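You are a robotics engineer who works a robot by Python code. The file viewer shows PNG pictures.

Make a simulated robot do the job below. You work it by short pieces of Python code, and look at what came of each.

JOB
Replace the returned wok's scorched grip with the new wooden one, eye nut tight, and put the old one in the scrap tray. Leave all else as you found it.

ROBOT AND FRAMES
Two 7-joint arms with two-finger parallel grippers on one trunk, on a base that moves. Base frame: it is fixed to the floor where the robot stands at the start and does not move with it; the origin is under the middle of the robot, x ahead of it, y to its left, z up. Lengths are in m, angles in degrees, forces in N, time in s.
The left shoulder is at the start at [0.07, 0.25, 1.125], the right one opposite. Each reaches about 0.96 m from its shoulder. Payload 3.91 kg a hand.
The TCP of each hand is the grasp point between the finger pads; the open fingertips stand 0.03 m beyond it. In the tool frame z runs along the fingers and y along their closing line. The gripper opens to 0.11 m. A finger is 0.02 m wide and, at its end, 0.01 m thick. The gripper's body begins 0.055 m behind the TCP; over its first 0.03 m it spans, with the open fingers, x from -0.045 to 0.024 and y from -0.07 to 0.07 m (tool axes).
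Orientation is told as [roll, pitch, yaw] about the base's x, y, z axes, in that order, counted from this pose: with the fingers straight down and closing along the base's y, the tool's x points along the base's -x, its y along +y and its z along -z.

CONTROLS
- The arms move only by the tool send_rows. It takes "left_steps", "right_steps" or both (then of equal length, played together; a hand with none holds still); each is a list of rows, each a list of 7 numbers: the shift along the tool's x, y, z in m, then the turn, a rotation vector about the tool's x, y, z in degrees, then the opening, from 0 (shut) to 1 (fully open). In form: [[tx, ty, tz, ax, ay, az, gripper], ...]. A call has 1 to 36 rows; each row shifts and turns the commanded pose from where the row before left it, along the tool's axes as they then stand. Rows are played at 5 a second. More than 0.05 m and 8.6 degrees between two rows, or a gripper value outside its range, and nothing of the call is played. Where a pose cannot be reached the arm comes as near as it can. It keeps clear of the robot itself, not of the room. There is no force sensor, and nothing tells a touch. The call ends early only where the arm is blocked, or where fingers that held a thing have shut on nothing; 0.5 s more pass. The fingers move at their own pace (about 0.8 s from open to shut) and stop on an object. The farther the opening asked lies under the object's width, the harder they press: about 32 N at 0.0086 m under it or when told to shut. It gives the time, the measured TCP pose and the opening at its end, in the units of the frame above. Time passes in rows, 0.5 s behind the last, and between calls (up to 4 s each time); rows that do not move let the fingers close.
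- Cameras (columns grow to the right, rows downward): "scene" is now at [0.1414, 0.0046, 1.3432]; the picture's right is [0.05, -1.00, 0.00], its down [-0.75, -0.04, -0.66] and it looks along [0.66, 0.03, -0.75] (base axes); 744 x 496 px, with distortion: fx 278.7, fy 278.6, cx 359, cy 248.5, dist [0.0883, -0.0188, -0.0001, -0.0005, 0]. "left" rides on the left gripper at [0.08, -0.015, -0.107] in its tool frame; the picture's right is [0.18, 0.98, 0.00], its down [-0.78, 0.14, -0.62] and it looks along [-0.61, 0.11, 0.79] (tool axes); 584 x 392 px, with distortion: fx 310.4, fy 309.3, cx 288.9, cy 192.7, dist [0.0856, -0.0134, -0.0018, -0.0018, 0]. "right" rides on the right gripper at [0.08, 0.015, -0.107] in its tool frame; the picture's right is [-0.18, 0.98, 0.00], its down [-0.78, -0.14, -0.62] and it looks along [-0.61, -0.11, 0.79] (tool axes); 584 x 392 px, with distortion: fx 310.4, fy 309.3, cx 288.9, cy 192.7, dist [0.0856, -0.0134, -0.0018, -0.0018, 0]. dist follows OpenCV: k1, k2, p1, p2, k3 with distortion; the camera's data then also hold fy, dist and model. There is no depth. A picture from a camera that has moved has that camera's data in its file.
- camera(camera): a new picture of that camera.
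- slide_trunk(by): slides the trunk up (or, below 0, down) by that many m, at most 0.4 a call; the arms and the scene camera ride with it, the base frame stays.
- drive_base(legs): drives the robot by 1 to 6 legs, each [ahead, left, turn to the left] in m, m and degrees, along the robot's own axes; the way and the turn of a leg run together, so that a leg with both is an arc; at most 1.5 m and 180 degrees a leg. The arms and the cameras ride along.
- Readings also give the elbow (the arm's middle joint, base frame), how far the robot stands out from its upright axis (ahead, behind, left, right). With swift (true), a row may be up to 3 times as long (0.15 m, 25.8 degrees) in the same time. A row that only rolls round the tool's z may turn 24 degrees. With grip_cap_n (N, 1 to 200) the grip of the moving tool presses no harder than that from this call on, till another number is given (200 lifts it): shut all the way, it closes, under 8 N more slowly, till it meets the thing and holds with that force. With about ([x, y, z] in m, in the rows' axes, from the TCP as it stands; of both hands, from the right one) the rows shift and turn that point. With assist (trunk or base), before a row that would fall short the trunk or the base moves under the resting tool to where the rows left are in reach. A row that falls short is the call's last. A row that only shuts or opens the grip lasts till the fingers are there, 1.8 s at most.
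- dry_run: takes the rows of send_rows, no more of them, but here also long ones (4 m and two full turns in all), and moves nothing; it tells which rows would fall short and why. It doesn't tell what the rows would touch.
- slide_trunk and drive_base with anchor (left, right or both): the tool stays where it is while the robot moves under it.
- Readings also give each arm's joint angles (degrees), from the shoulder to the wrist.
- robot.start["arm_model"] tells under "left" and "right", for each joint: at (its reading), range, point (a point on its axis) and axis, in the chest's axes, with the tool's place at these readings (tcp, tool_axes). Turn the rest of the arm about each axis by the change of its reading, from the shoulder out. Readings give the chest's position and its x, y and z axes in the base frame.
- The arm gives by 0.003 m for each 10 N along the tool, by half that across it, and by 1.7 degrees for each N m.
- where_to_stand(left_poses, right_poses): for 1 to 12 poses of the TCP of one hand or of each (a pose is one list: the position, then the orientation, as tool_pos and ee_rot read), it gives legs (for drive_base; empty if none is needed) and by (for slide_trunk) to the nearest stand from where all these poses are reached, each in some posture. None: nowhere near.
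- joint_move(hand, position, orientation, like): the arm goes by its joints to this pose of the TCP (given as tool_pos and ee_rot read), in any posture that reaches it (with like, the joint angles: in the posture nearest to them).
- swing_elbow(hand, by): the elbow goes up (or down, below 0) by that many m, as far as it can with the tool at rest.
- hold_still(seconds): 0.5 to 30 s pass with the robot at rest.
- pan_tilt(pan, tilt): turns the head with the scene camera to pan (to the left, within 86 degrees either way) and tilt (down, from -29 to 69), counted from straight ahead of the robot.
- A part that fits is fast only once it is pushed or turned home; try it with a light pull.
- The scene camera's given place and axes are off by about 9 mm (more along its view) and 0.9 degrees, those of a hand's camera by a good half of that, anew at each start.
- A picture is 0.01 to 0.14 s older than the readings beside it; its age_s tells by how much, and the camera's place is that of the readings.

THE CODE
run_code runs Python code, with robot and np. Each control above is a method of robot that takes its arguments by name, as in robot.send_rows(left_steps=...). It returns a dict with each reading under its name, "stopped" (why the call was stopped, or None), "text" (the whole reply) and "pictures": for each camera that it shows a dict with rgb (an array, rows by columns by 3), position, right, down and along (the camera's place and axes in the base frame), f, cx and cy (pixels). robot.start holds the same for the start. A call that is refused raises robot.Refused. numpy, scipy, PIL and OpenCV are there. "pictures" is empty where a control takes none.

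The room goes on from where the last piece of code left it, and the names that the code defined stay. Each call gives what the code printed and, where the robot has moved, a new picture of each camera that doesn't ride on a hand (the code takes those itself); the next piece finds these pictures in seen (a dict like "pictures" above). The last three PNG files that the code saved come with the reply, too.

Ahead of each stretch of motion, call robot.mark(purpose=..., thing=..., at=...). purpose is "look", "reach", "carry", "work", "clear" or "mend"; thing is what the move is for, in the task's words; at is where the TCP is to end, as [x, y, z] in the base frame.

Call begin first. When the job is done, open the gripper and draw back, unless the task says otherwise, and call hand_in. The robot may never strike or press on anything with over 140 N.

Request:
begin()

```text
The code runs in /workdir/runs/start0.
time_s: 0.0
left_tool_pos: [0.502, 0.221, 1.0158]
left_ee_rot: [-0.1, 0.1, -0.1]
left_width: 0.11
left_joint angles: [73.0, 45.5, -55.2, 117.2, 89.1, -115.2, 67.8]
left_elbow: [0.3537, 0.5239, 1.0506]
right_tool_pos: [0.3944, -0.1554, 1.0898]
right_ee_rot: [0.0, 0.0, 0.0]
right_width: 0.1099
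right_joint angles: [87.1, 38.9, -57.3, 128.9, -71.3, 115.1, -86.5]
right_elbow: [0.3909, -0.4878, 1.1194]
trunk travel left (down, up): [-0.56, 0.38]
robot x, y, heading: [0.0008, -0.0009, 0.1]
stands out: [0.554, 0.29, 0.606, 0.57]
chest position: [0.0037, 0.0004, 1.1251]
chest axes: [[1.0, 0.0, -0.0037], [0.0, 1.0, -0.0002], [0.0037, 0.0002, 1.0]]
head pan, tilt: [2.9, 48.7]
at 0 s; pictures: scene
```

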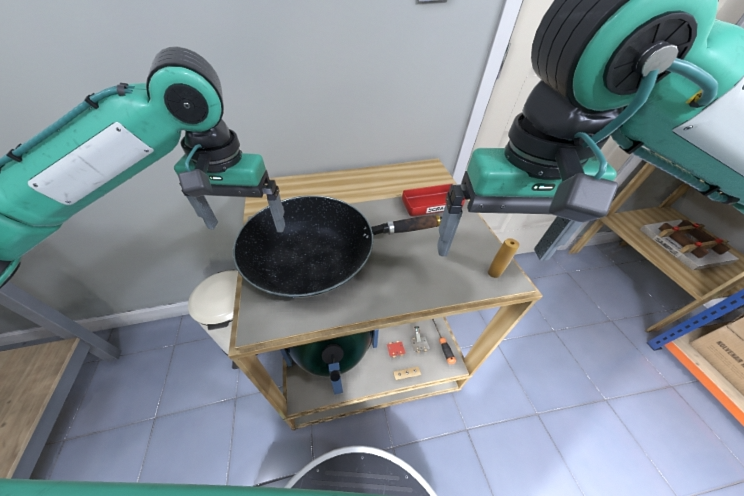

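```python
import numpy as np, cv2, json
from PIL import Image
print(robot.start.keys())
print(robot.start['arm_model'])
def save(p,name,scale=2,crop=None):
    im=p['rgb']
    if crop: 
        x0,y0,x1,y1=crop; im=im[y0:y1,x0:x1]
    im=cv2.resize(im,None,fx=scale,fy=scale,interpolation=cv2.INTER_CUBIC)
    Image.fromarray(im).save(name)
P={}
for c in ['scene','left','right']:
    r=robot.camera(camera=c)
    P[c]=r['pictures'][c]
    print({k:v for k,v in P[c].items() if k!='rgb'})
save(P['scene'],'s.png',4,(220,140,560,380))
save(P['left'],'l.png',2)
save(P['right'],'r.png',2)
```

```text
dict_keys(['stopped', 'text', 'time_s', 'left_tool_pos', 'left_ee_rot', 'left_width', 'left_joint angles', 'left_elbow', 'right_tool_pos', 'right_ee_rot', 'right_width', 'right_joint angles', 'right_elbow', 'trunk travel left (down, up)', 'robot x, y, heading', 'stands out', 'chest position', 'chest axes', 'head pan, tilt', 'pictures', 'arm_model'])
{'left': {'at': [73.0, 45.51, -55.19, 117.18, 89.14, -115.23, 67.83], 'range': [[-66.0, 170.0], [-23.0, 147.0], [-147.0, 147.0], [2.0, 144.0], [-164.0, 164.0], [-115.0, 115.0], [-172.0, 172.0]], 'point': [[0.0658, 0.1742, 0.0006], [0.0658, 0.2498, 0.0006], [0.1464, 0.3354, -0.0236], [0.3487, 0.5236, -0.0728], [0.4074, 0.4318, -0.0222], [0.4928, 0.221, 0.0854], [0.4931, 0.2211, 0.0304]], 'axis': [[0.0, -1.0, -0.0002], [0.2889, -0.0002, 0.9574], [-0.671, -0.7134, 0.2023], [0.1526, -0.3998, -0.9038], [-0.339, 0.8378, -0.4279], [-0.9259, -0.3777, -0.0058], [-0.0061, -0.0005, 1.0]], 'slides': [False, False, False, False, False, False, False], 'tcp': [0.4939, 0.2211, -0.1046], 'tool_axes': [[-1.0, -0.0003, -0.0061], [-0.0003, 1.0, 0.0005], [0.0061, 0.0005, -1.0]]}, 'right': {'at': [87.13, 38.87, -57.27, 128.89, -71.34, 115.13, -86.46], 'range':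 [[-66.0, 170.0], [-23.0, 147.0], [-147.0, 147.0], [2.0, 144.0], [-164.0, 164.0], [-115.0, 115.0], [-172.0, 172.0]], 'point': [[0.0658, -0.1746, 0.0005], [0.0658, -0.2502, 0.0005], [0.1592, -0.3256, -0.0038], [0.388, -0.4882, -0.0037], [0.4001, -0.3827, 0.0525], [0.3854, -0.1553, 0.1592], [0.3858, -0.1554, 0.1042]], 'axis': [[0.0, -1.0, -0.0002], [-0.0464, 0.0002, -0.9989], [0.7778, -0.6275, -0.0363], [-0.2999, -0.4212, 0.8559], [-0.0584, 0.9037, 0.4242], [-0.9981, -0.0615, -0.0063], [0.0063, -0.0001, -1.0]], 'slides': [False, False, False, False, False, False, False], 'tcp': [0.3866, -0.1554, -0.0308], 'tool_axes': [[-1.0, 0.0003, -0.0063], [0.0003, 1.0, -0.0001], [0.0063, -0.0001, -1.0]]}}
{'position': array([0.1414, 0.0046, 1.3432]), 'right': array([ 0.0498, -0.9988,  0.    ]), 'down': array([-0.7528, -0.0376, -0.6571]), 'along': array([ 0.6563,  0.0327, -0.7538]), 'f': 278.7, 'cx': 359.0, 'cy': 248.5, 'fy': 278.6, 'dist': array([ 0.0883, -0.0188, -0.0001, -0.0005,  0.    ]), 'model': 'radial', 'age_s': 0.057}
{'position': array([0.421 , 0.2075, 1.1237]), 'right': array([-1.78e-01,  9.84e-01,  7.00e-04]), 'down': array([0.7758, 0.1399, 0.6152]), 'along': array([ 0.6053,  0.11  , -0.7884]), 'f': 310.4, 'cx': 288.9, 'cy': 192.7, 'fy': 309.3, 'dist': array([ 0.0856, -0.0134, -0.0018, -0.0018,  0.    ]), 'model': 'radial', 'age_s': 0.052}
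{'position': array([ 0.3154, -0.1398,  1.1996]), 'right': array([ 0.1783,  0.9839, -0.0018]), 'down': array([ 0.7767, -0.1397,  0.6141]), 'along': array([ 0.6041, -0.1109, -0.7892]), 'f': 310.4, 'cx': 288.9, 'cy': 192.7, 'fy': 309.3, 'dist': array([ 0.0856, -0.0134, -0.0018, -0.0018,  0.    ]), 'model': 'radial', 'age_s': 0.023}
at 0 s; pictures: s.png, l.png, r.png
```

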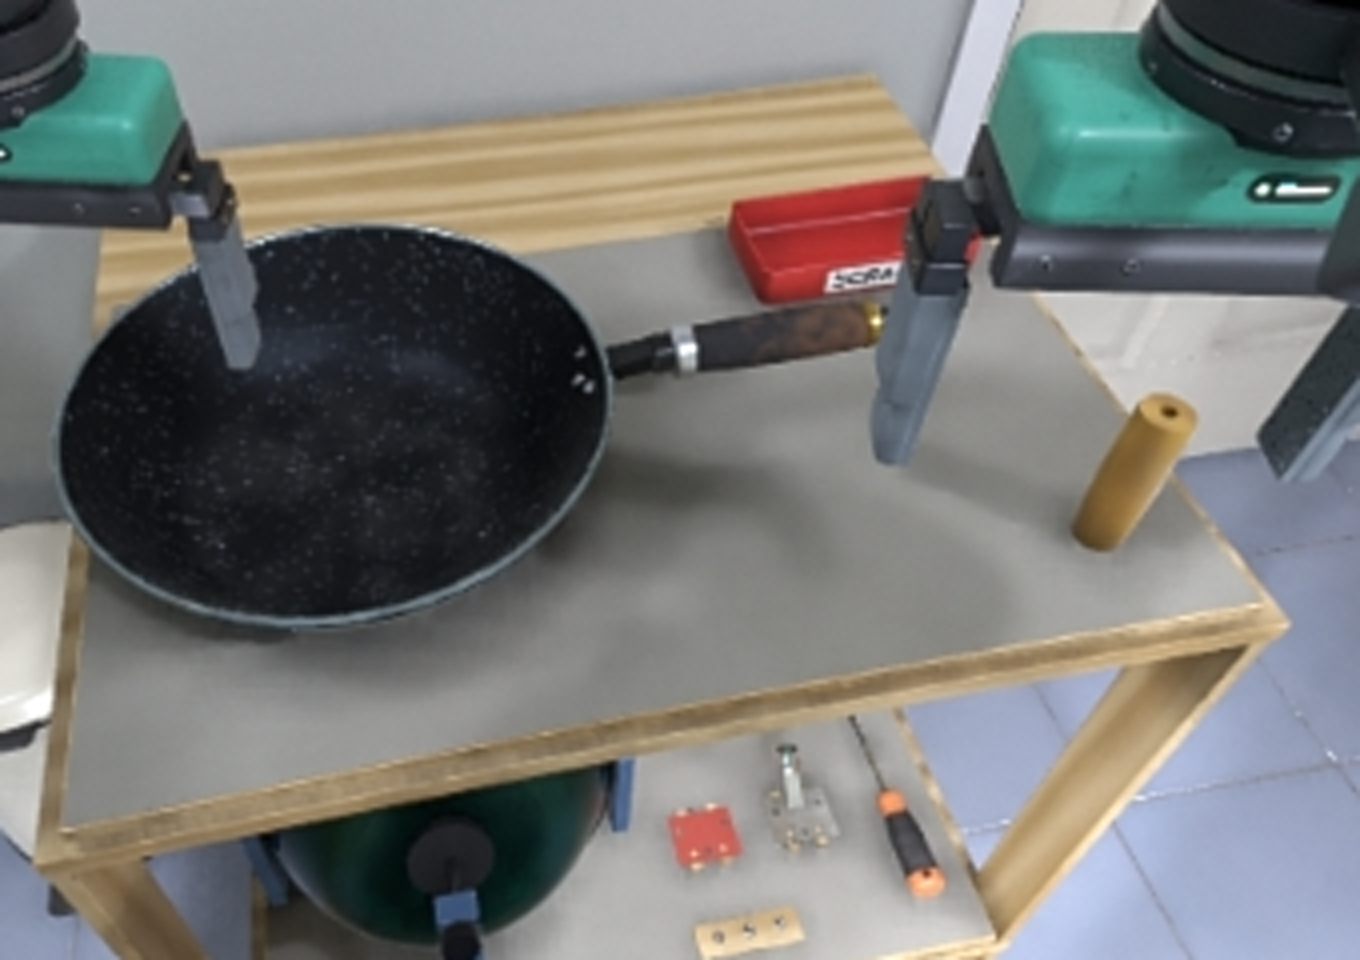

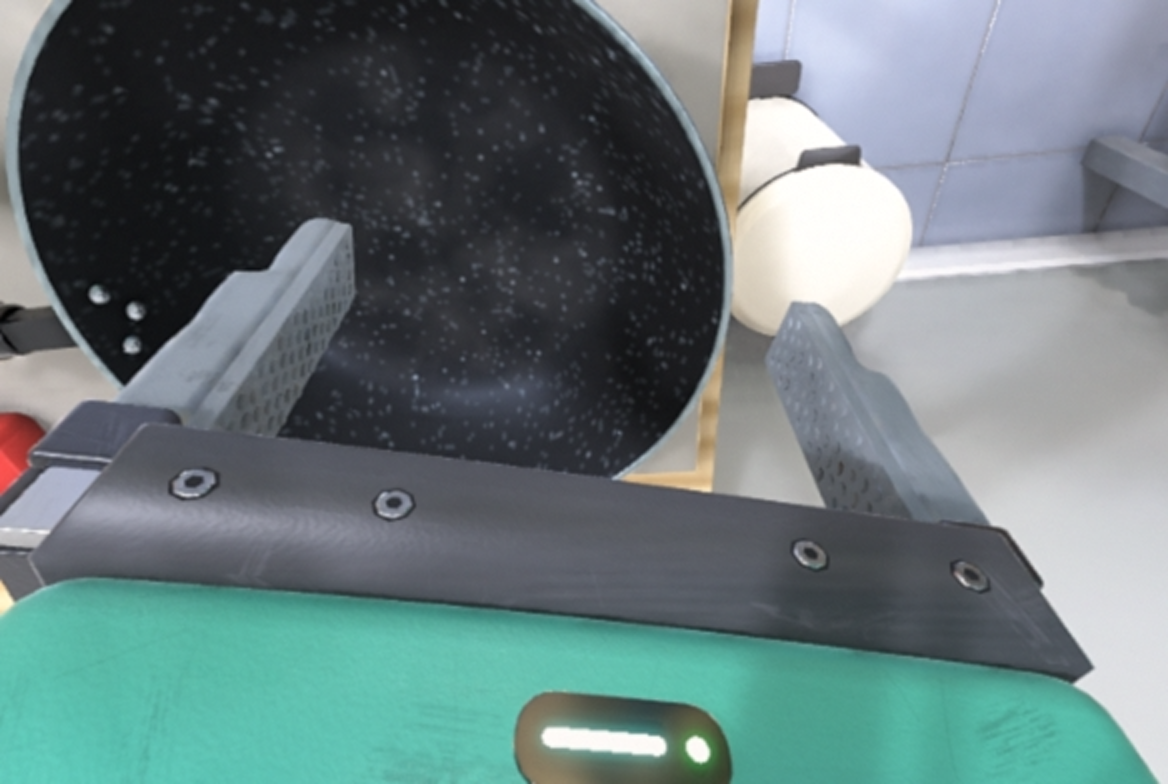

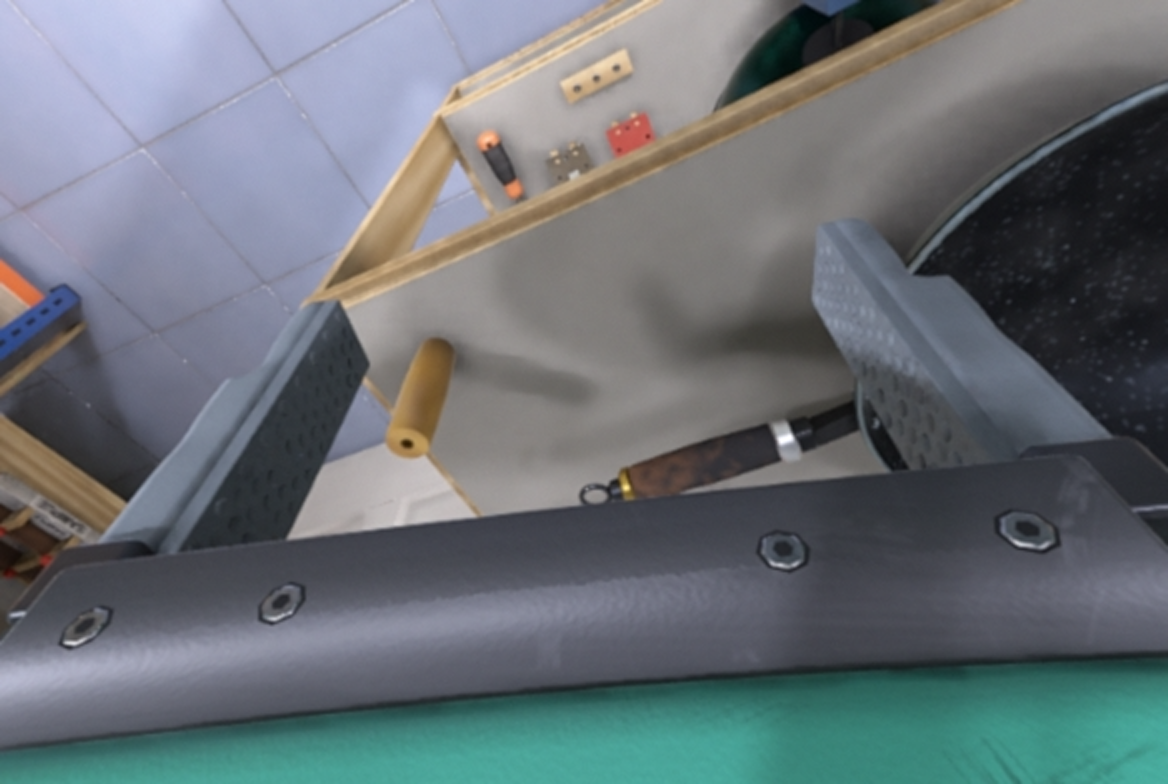

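```python
save(P['scene'],'s.png',10,(355,175,485,265))
save(P['right'],'r.png',7,(275,185,465,270))
save(P['right'],'r2.png',8,(170,150,270,240))
```

```text
at 0 s; pictures: s.png, r.png, r2.png
```

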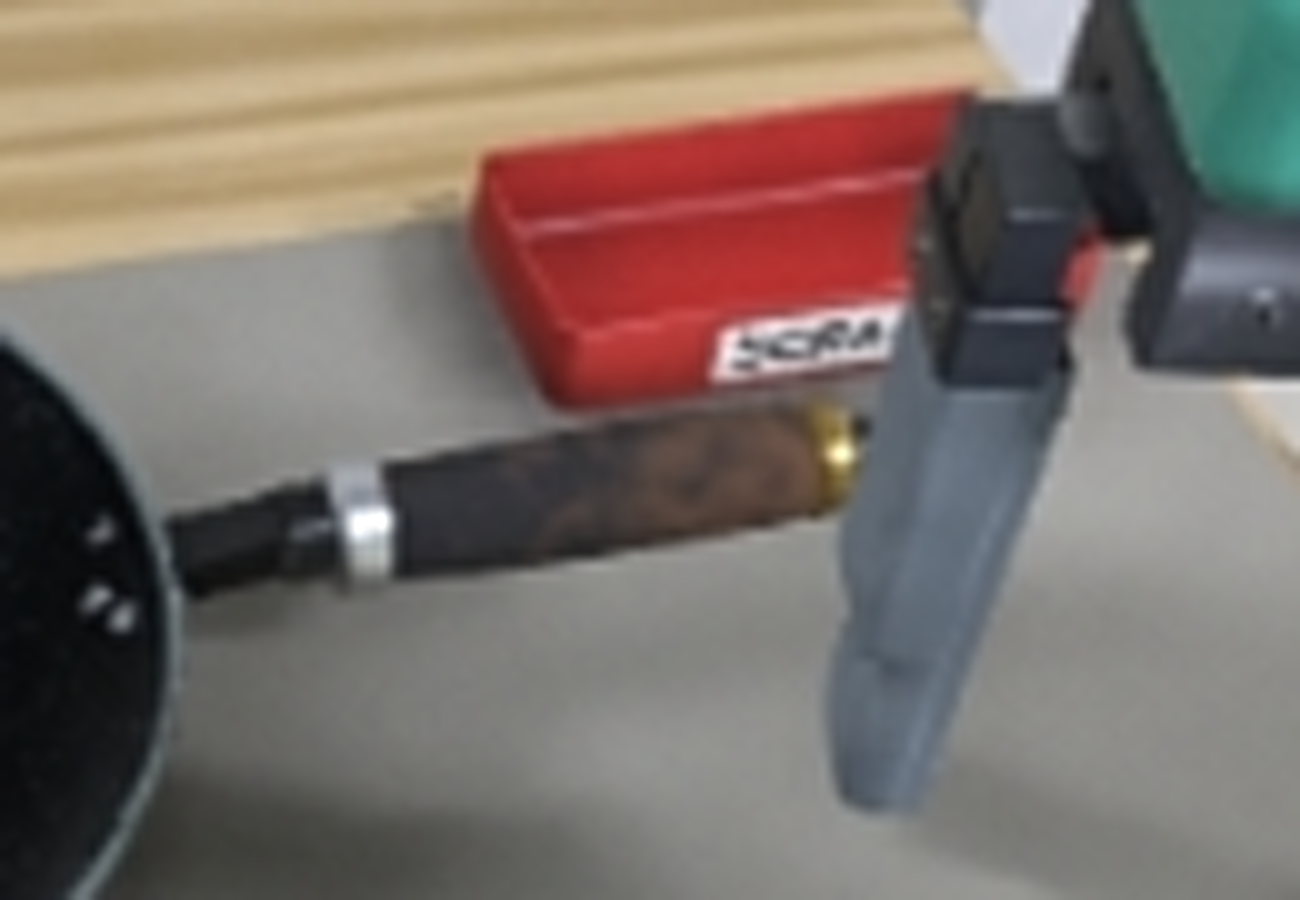

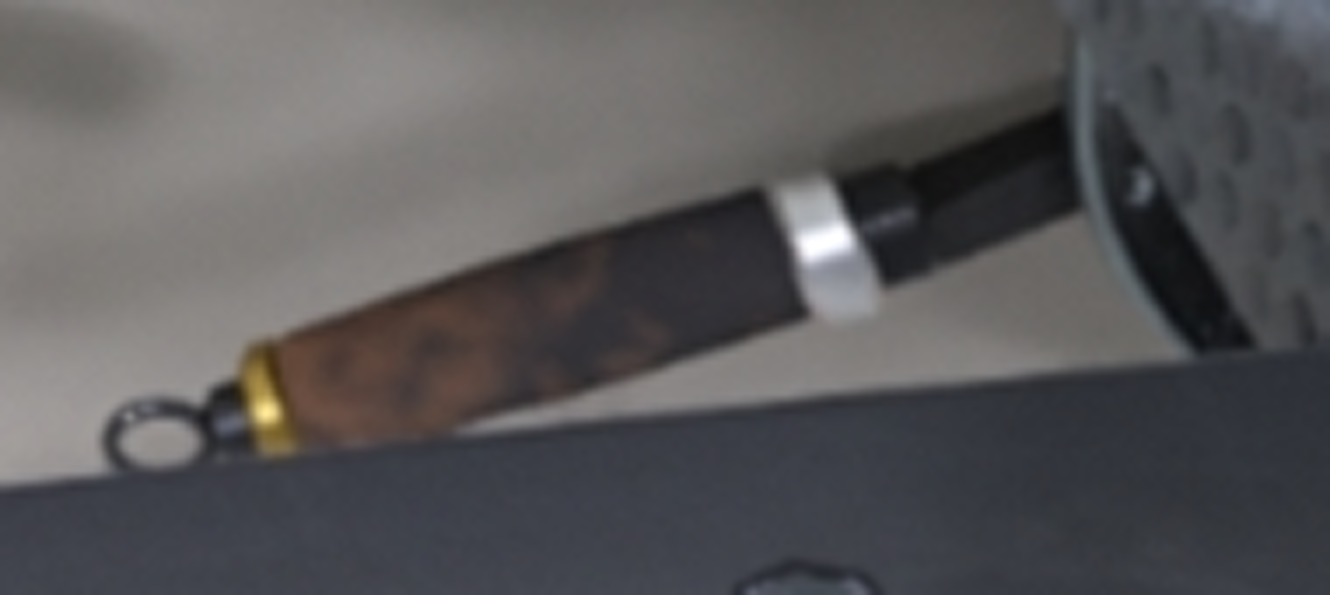

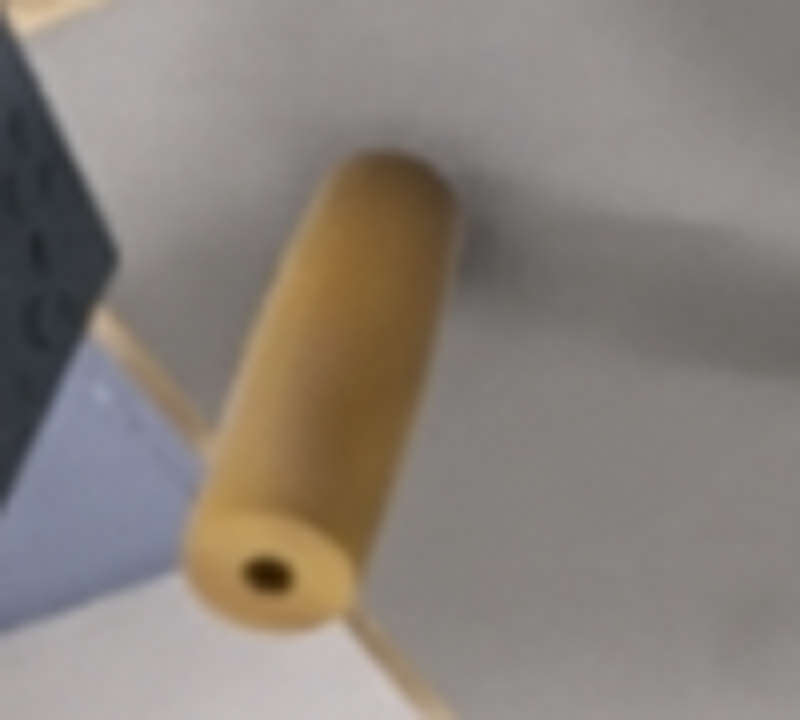

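```python
from scipy.spatial.transform import Rotation as Rot
from scipy.optimize import least_squares
np.set_printoptions(precision=4,suppress=True,linewidth=160)
def KD(p): return np.array([[p['f'],0,p['cx']],[0,p['fy'],p['cy']],[0,0,1.]]),np.array(p['dist'],float)
def Rc(p):
    R=np.stack([p['right'],p['down'],p['along']],1); U,_,V=np.linalg.svd(R); return U@V
def ray(p,uv):
    K,D=KD(p); n=cv2.undistortPoints(np.array([[uv]],float),K,D)[0,0]
    d=Rc(p)@np.array([n[0],n[1],1.]); return np.array(p['position'],float),d/np.linalg.norm(d)
def proj(p,X):
    K,D=KD(p); X=np.atleast_2d(X); Xc=(X-p['position'])@Rc(p)
    return cv2.projectPoints(Xc,np.zeros(3),np.zeros(3),K,D)[0][:,0]
def tri(obs):
    A=np.zeros((3,3));b=np.zeros(3);rs=[ray(p,uv) for p,uv in obs]
    for o,d in rs:
        M=np.eye(3)-np.outer(d,d);A+=M;b+=M@o
    X=np.linalg.solve(A,b)
    return X,[round(float(np.linalg.norm(np.cross(X-o,d))),4) for o,d in rs]
def onz(p,uv,z):
    o,d=ray(p,uv); return o+d*(z-o[2])/d[2]
def z2p(uv,scale,org): return (org[0]+(uv[0]+.5)/scale-.5, org[1]+(uv[1]+.5)/scale-.5)
S0,L0,R0=P['scene'],P['left'],P['right']
s10=lambda u,v:z2p((u,v),10,(355,175)); s4=lambda u,v:z2p((u,v),4,(220,140))
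r7=lambda u,v:z2p((u,v),7,(275,185)); r8=lambda u,v:z2p((u,v),8,(170,150)); h2=lambda u,v:z2p((u,v),2,(0,0))
print('newtop',tri([(S0,s4(1168,412)),(R0,r8(268,574))]))
print('newbot',tri([(S0,s4(1100,530)),(R0,r8(392,205))]))
print('ferrule',tri([(S0,s10(362,520)),(R0,r7(825,248))]))
print('brass',tri([(S0,s10(835,457)),(R0,r7(268,402))]))
print('corner',tri([(S0,s4(1287,622)),(R0,h2(304,302))]))
print('rivet',tri([(S0,s10(100,530)),(L0,h2(132,345))]))
print('rivet',tri([(S0,s10(96,598)),(L0,h2(136,311))]))
print('rivet',tri([(S0,s10(121,617)),(L0,h2(98,294)),(R0,r7(1140,186))]))
print('matcorner',tri([(S0,s4(113,308)),(L0,h2(696,471))]))
```

```text
newtop (array([ 0.6113, -0.329 ,  0.8494]), [0.0034, 0.0034])
newbot (array([ 0.5859, -0.3129,  0.7659]), [0.0039, 0.0039])
ferrule (array([ 0.6416, -0.0487,  0.8637]), [0.0054, 0.0054])
brass (array([ 0.67  , -0.1676,  0.8624]), [0.0047, 0.0047])
corner (array([ 0.5345, -0.4123,  0.7473]), [0.0029, 0.0029])
rivet (array([0.6463, 0.0154, 0.8471]), [0.0015, 0.0015])
rivet (array([0.6316, 0.0157, 0.8373]), [0.0014, 0.0014])
rivet (array([0.6194, 0.0102, 0.8594]), [0.0123, 0.0075, 0.0196])
matcorner (array([0.7572, 0.3672, 0.7688]), [0.0045, 0.0045])
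at 0 s; pictures: none, as the robot has not moved
```

```python
RD=np.diag([-1.,1,-1])
def Rtool(e): return Rot.from_euler('xyz',e,degrees=True).as_matrix()@RD
def eul(R): return Rot.from_matrix(R@RD).as_euler('xyz',degrees=True)
def pose(r,h): return np.array(r[h+'_tool_pos'],float),Rtool(r[h+'_ee_rot'])
st=robot.camera(camera='scene'); print(st['text'])
def overlay(p,pts,name,scale=2,crop=None,lines=None,rad=2):
    im=p['rgb']; org=(0,0)
    if crop: x0,y0,x1,y1=crop; im=im[y0:y1,x0:x1]; org=(x0,y0)
    im=cv2.resize(im,None,fx=scale,fy=scale,interpolation=cv2.INTER_CUBIC).copy()
    f=lambda X:[tuple(int(round(v)) for v in np.clip((uv-org+.5)*scale-.5,-1e4,1e4)) for uv in proj(p,np.array(X,float))]
    if pts is not None and len(pts):
        for q in f(pts): cv2.circle(im,q,rad,(255,0,0),-1)
    for l in (lines or []):
        q=f(l)
        for a,b in zip(q[:-1],q[1:]): cv2.line(im,a,b,(0,255,0),1,cv2.LINE_AA)
    Image.fromarray(im).save(name)
def fingerlines(t,R,w):
    out=[]
    for s in (1,-1):
        y=s*w/2
        out.append([t+R@np.array(v) for v in [(-.01,y,-.03),(-.01,y,.03),(.01,y,.03),(.01,y,-.03)]])
        out.append([t+R@np.array(v) for v in [(-.01,y,.03),(-.01,y+s*.01,.03),(.01,y+s*.01,.03),(.01,y,.03)]])
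    return out
r0=robot.start
fl=fingerlines(*pose(r0,'left'),.11); fr=fingerlines(*pose(r0,'right'),.11)
overlay(S0,None,'s.png',3,(160,130,620,290),fl+fr)
overlay(L0,None,'l.png',3,(40,80,520,300),fl)
overlay(R0,None,'r.png',3,(60,80,560,300),fr)
```

```text
taken
at 0 s; pictures: s.png, l.png, r.png
```

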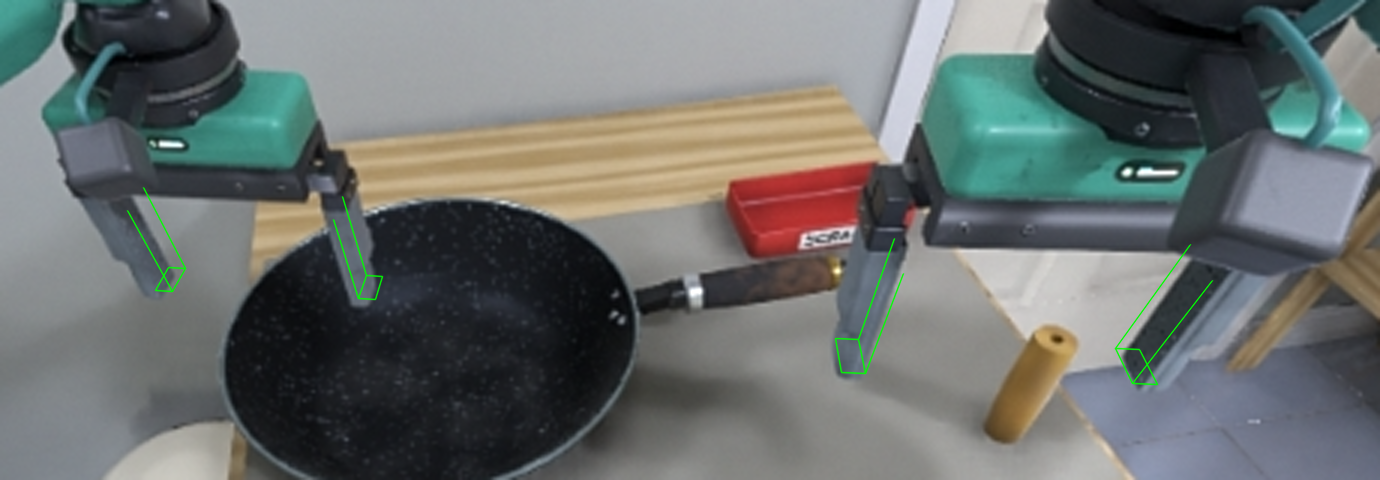

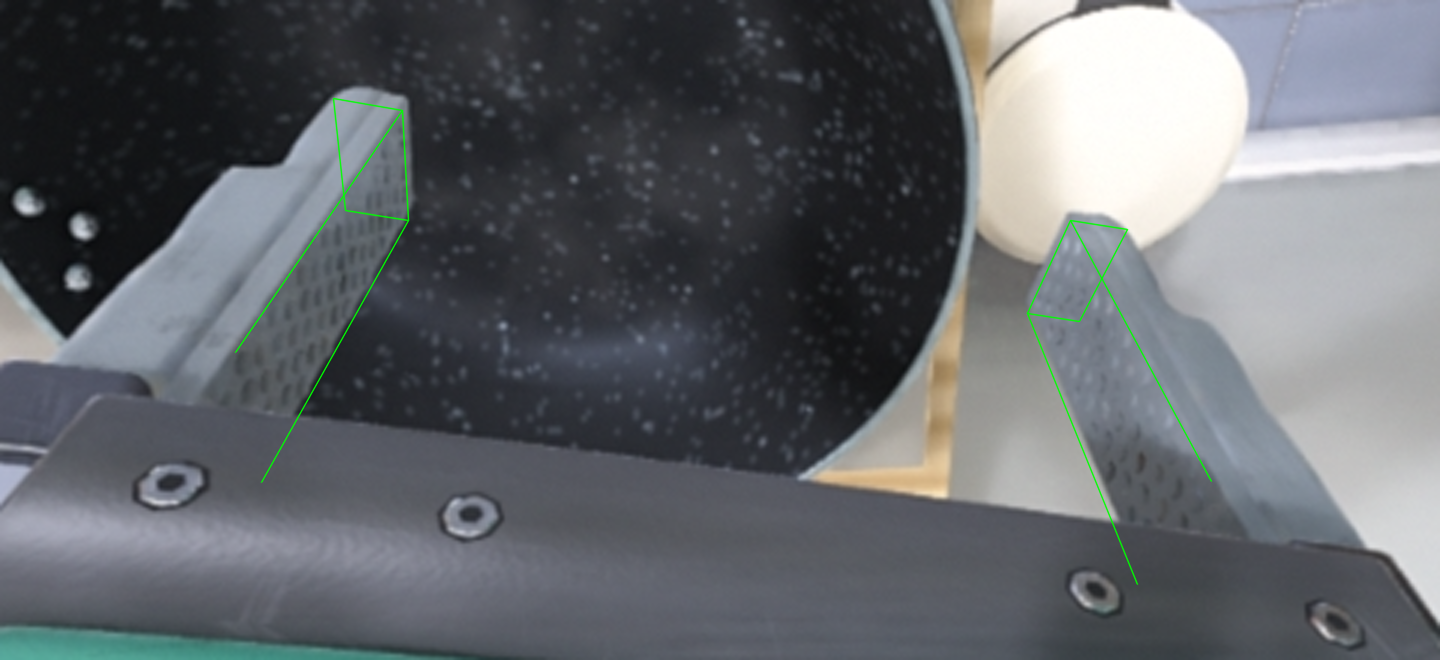

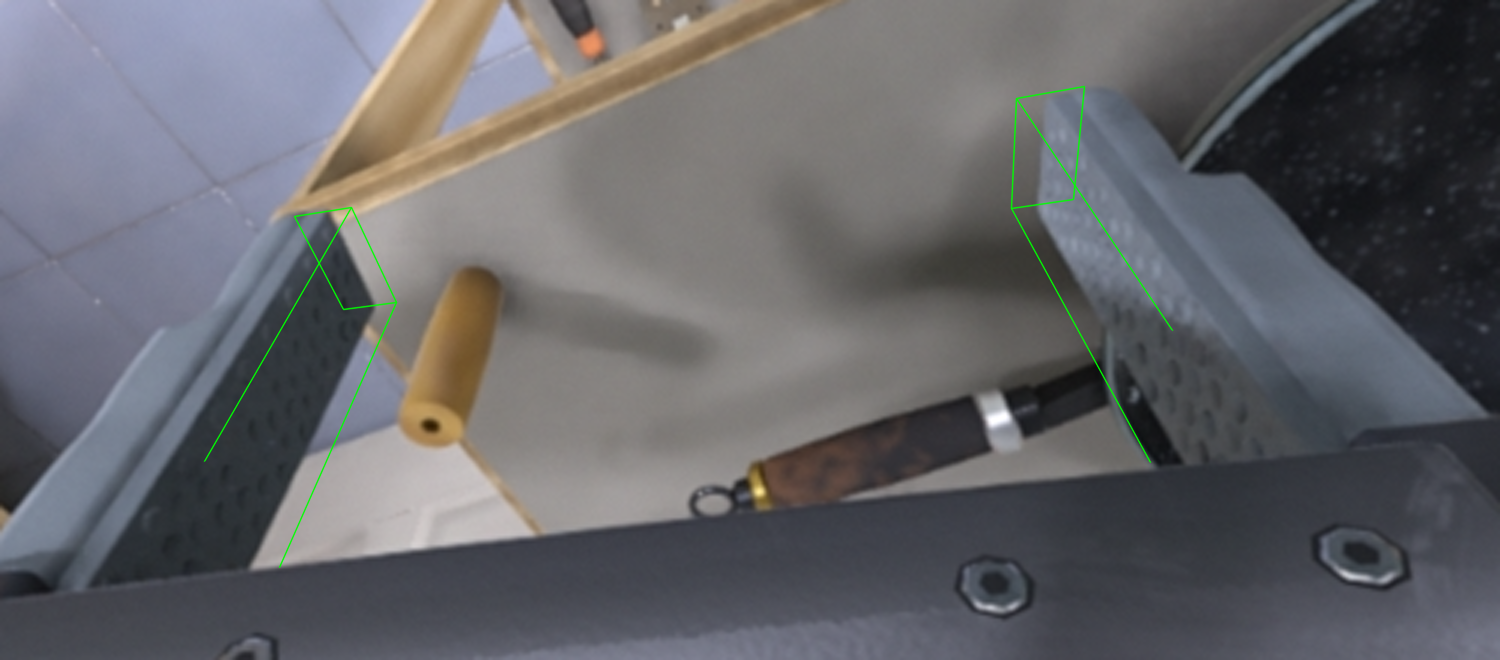

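```python
def grid(p,name,scale,crop,step=10,gain=1.0):
    x0,y0,x1,y1=crop; im=p['rgb'][y0:y1,x0:x1]
    if gain!=1: im=(255*(im/255.)**(1/gain)).astype(np.uint8)
    im=cv2.resize(im,None,fx=scale,fy=scale,interpolation=cv2.INTER_CUBIC).copy()
    Image.fromarray(im).save(name)
def avgpic(c,n=4):
    ps=[robot.camera(camera=c)['pictures'][c] for _ in range(n)]
    p=dict(ps[-1]); p['rgb']=np.mean([q['rgb'].astype(float) for q in ps],0).round().astype(np.uint8); return p
a=robot.camera(camera='scene')['pictures']['scene']; print(np.abs(a['rgb'].astype(int)-S0['rgb']).mean())
grid(S0,'s.png',6,(370,230,600,400))
grid(R0,'r.png',5,(50,0,340,180))
grid(S0,'s2.png',8,(170,160,330,340),gain=1.3)
```

```text
0.8328735619724824
at 0 s; pictures: s.png, r.png, s2.png
```

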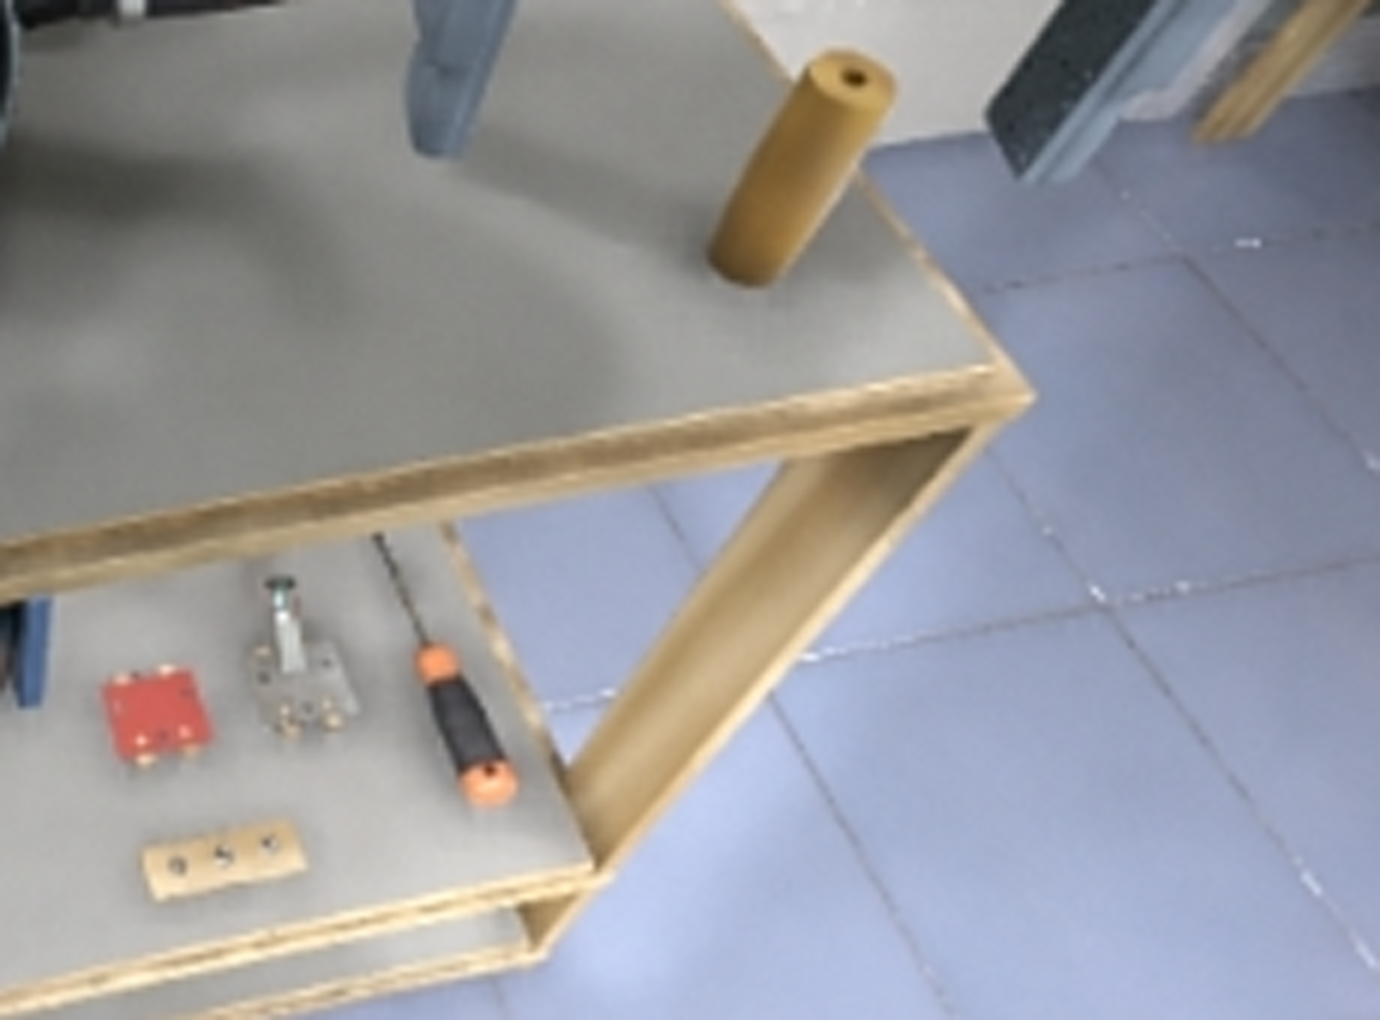

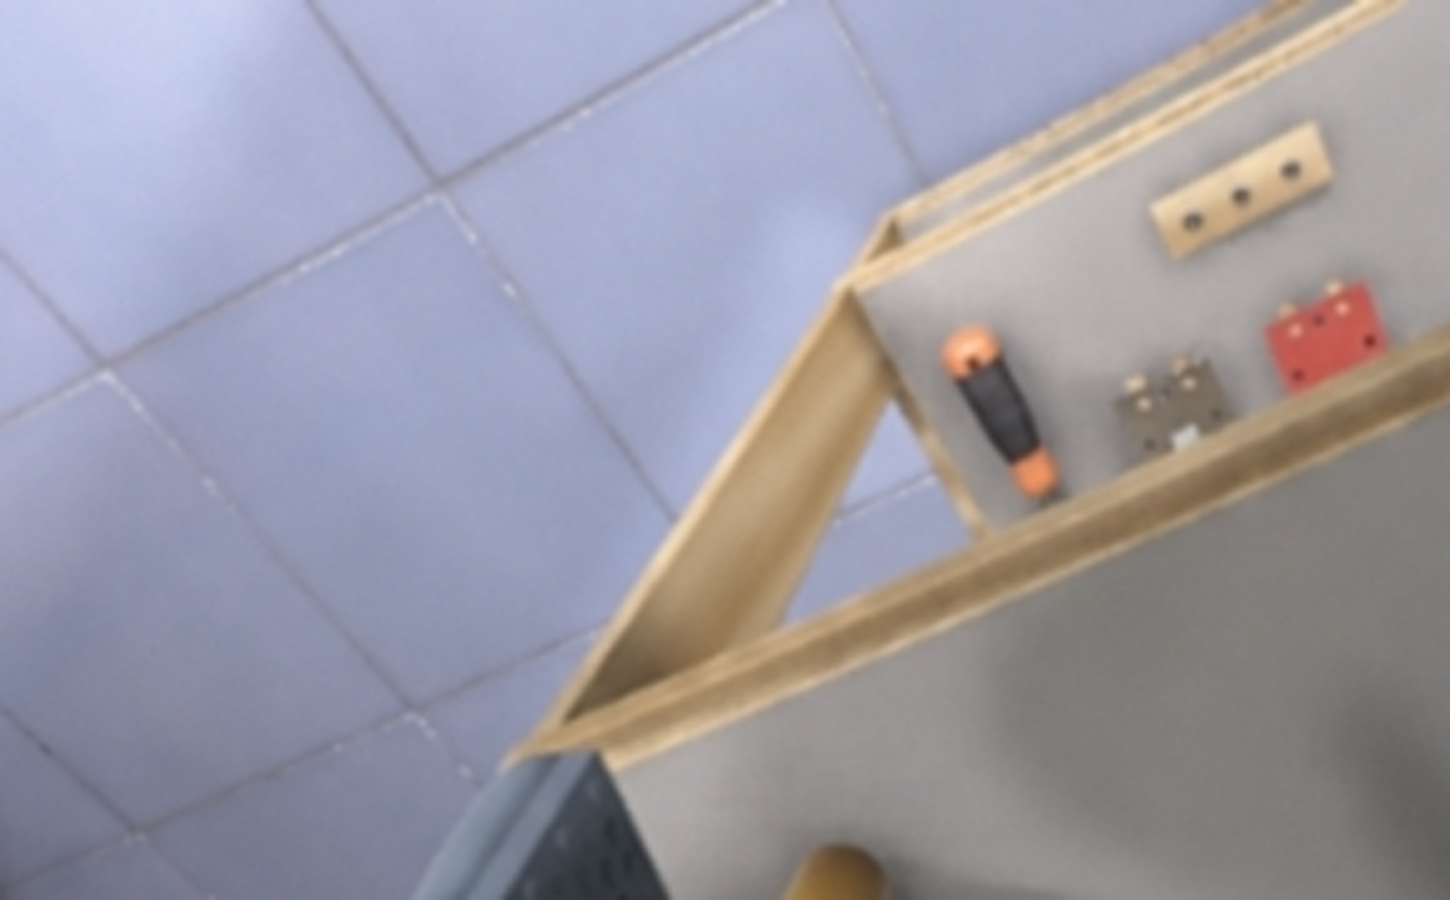

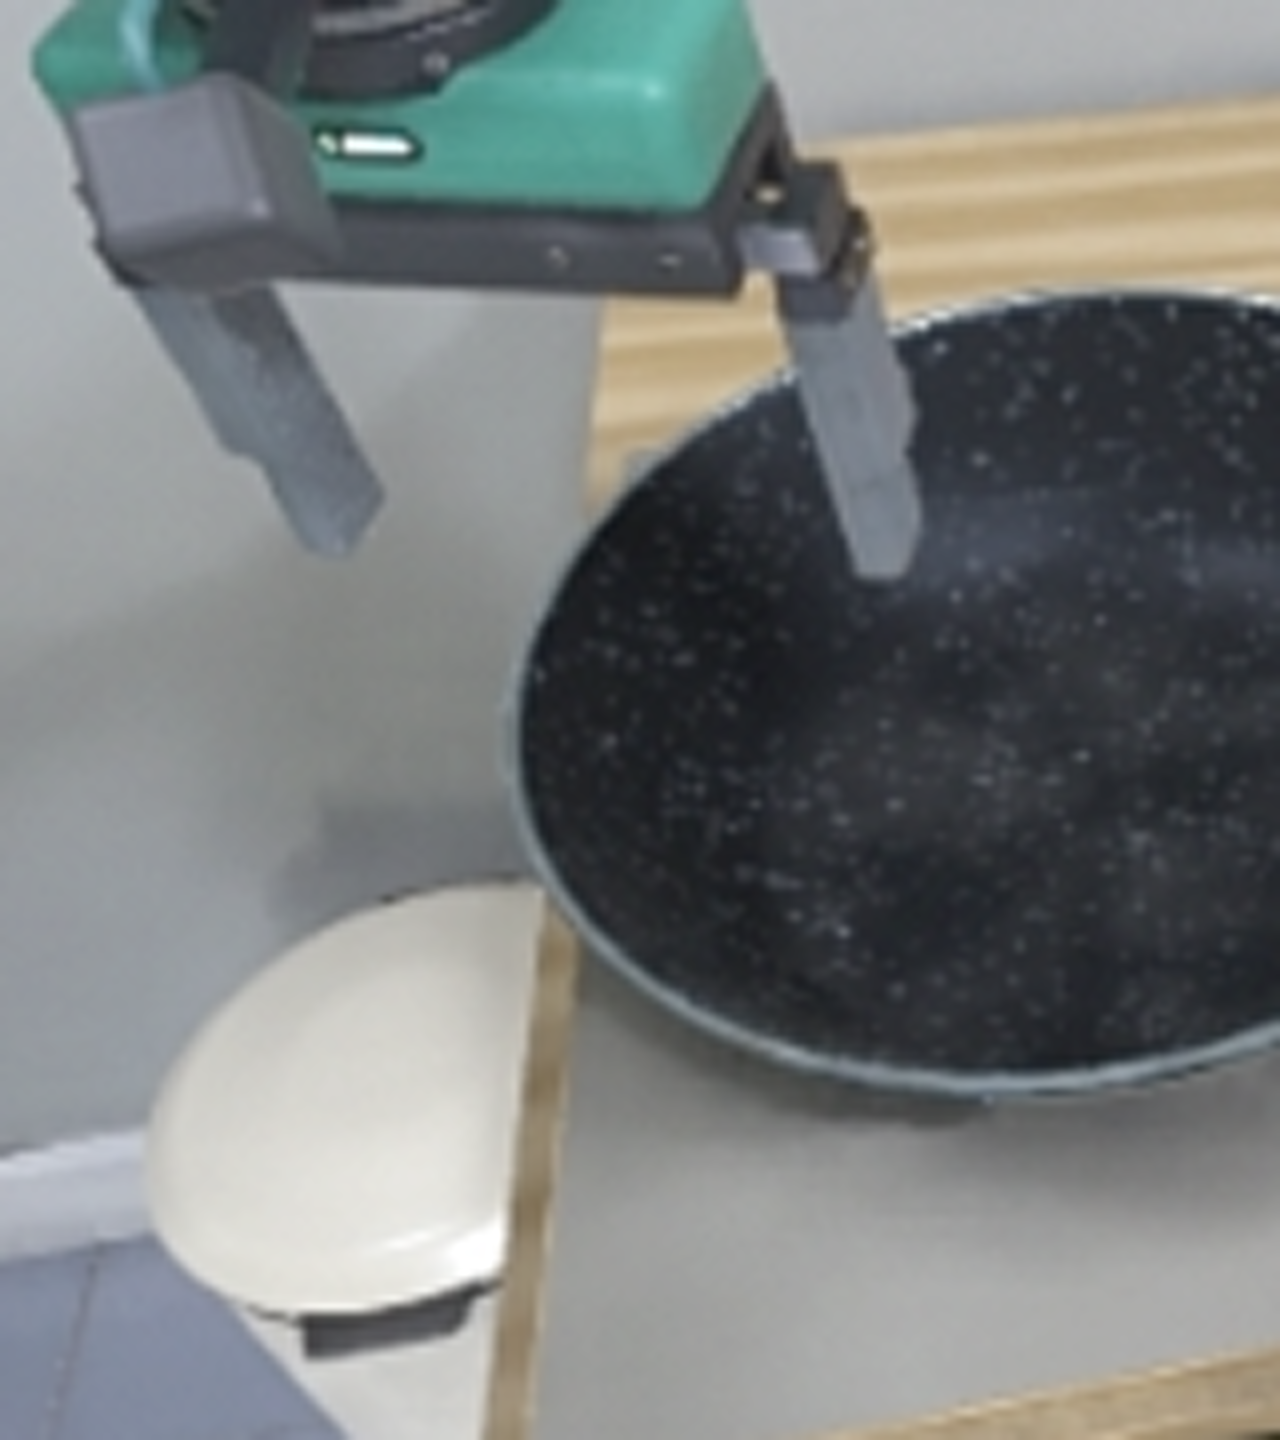

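```python
s6=lambda u,v:z2p((u,v),6,(370,230)); r5=lambda u,v:z2p((u,v),5,(50,0)); s8=lambda u,v:z2p((u,v),8,(170,160))
r3=lambda u,v:z2p((u,v),3,(60,80)); l3=lambda u,v:z2p((u,v),3,(40,80))
for uv in [(1112,607),(1183,257)]: print(onz(S0,s6(*uv),0))
for uv in [(438,186),(105,366),(412,706),(137,833)]: print(onz(R0,r5(*uv),0))
print(onz(L0,h2(946,163),0)); print(proj(S0,onz(L0,h2(946,163),0)))
for uv in [(438,186),(105,366),(137,833)]: print(proj(S0,onz(R0,r5(*uv),0)))
grid(S0,'s.png',5,(450,240,744,496))
grid(S0,'s2.png',6,(60,300,330,496))
grid(S0,'s3.png',10,(455,160,585,230),gain=1.5)
```

```text
[ 0.8221 -0.9277  0.    ]
[ 1.1884 -1.1364  0.    ]
[ 0.4749 -0.6979  0.    ]
[ 0.5501 -0.989   0.    ]
[ 0.8409 -0.9135  0.    ]
[ 0.9212 -1.2075  0.    ]
[0.6832 0.909  0.    ]
[[177.2817 339.8087]]
[[532.6287 407.5653]]
[[599.2922 393.7754]]
[[606.4363 316.0403]]
at 0 s; pictures: s.png, s2.png, s3.png
```

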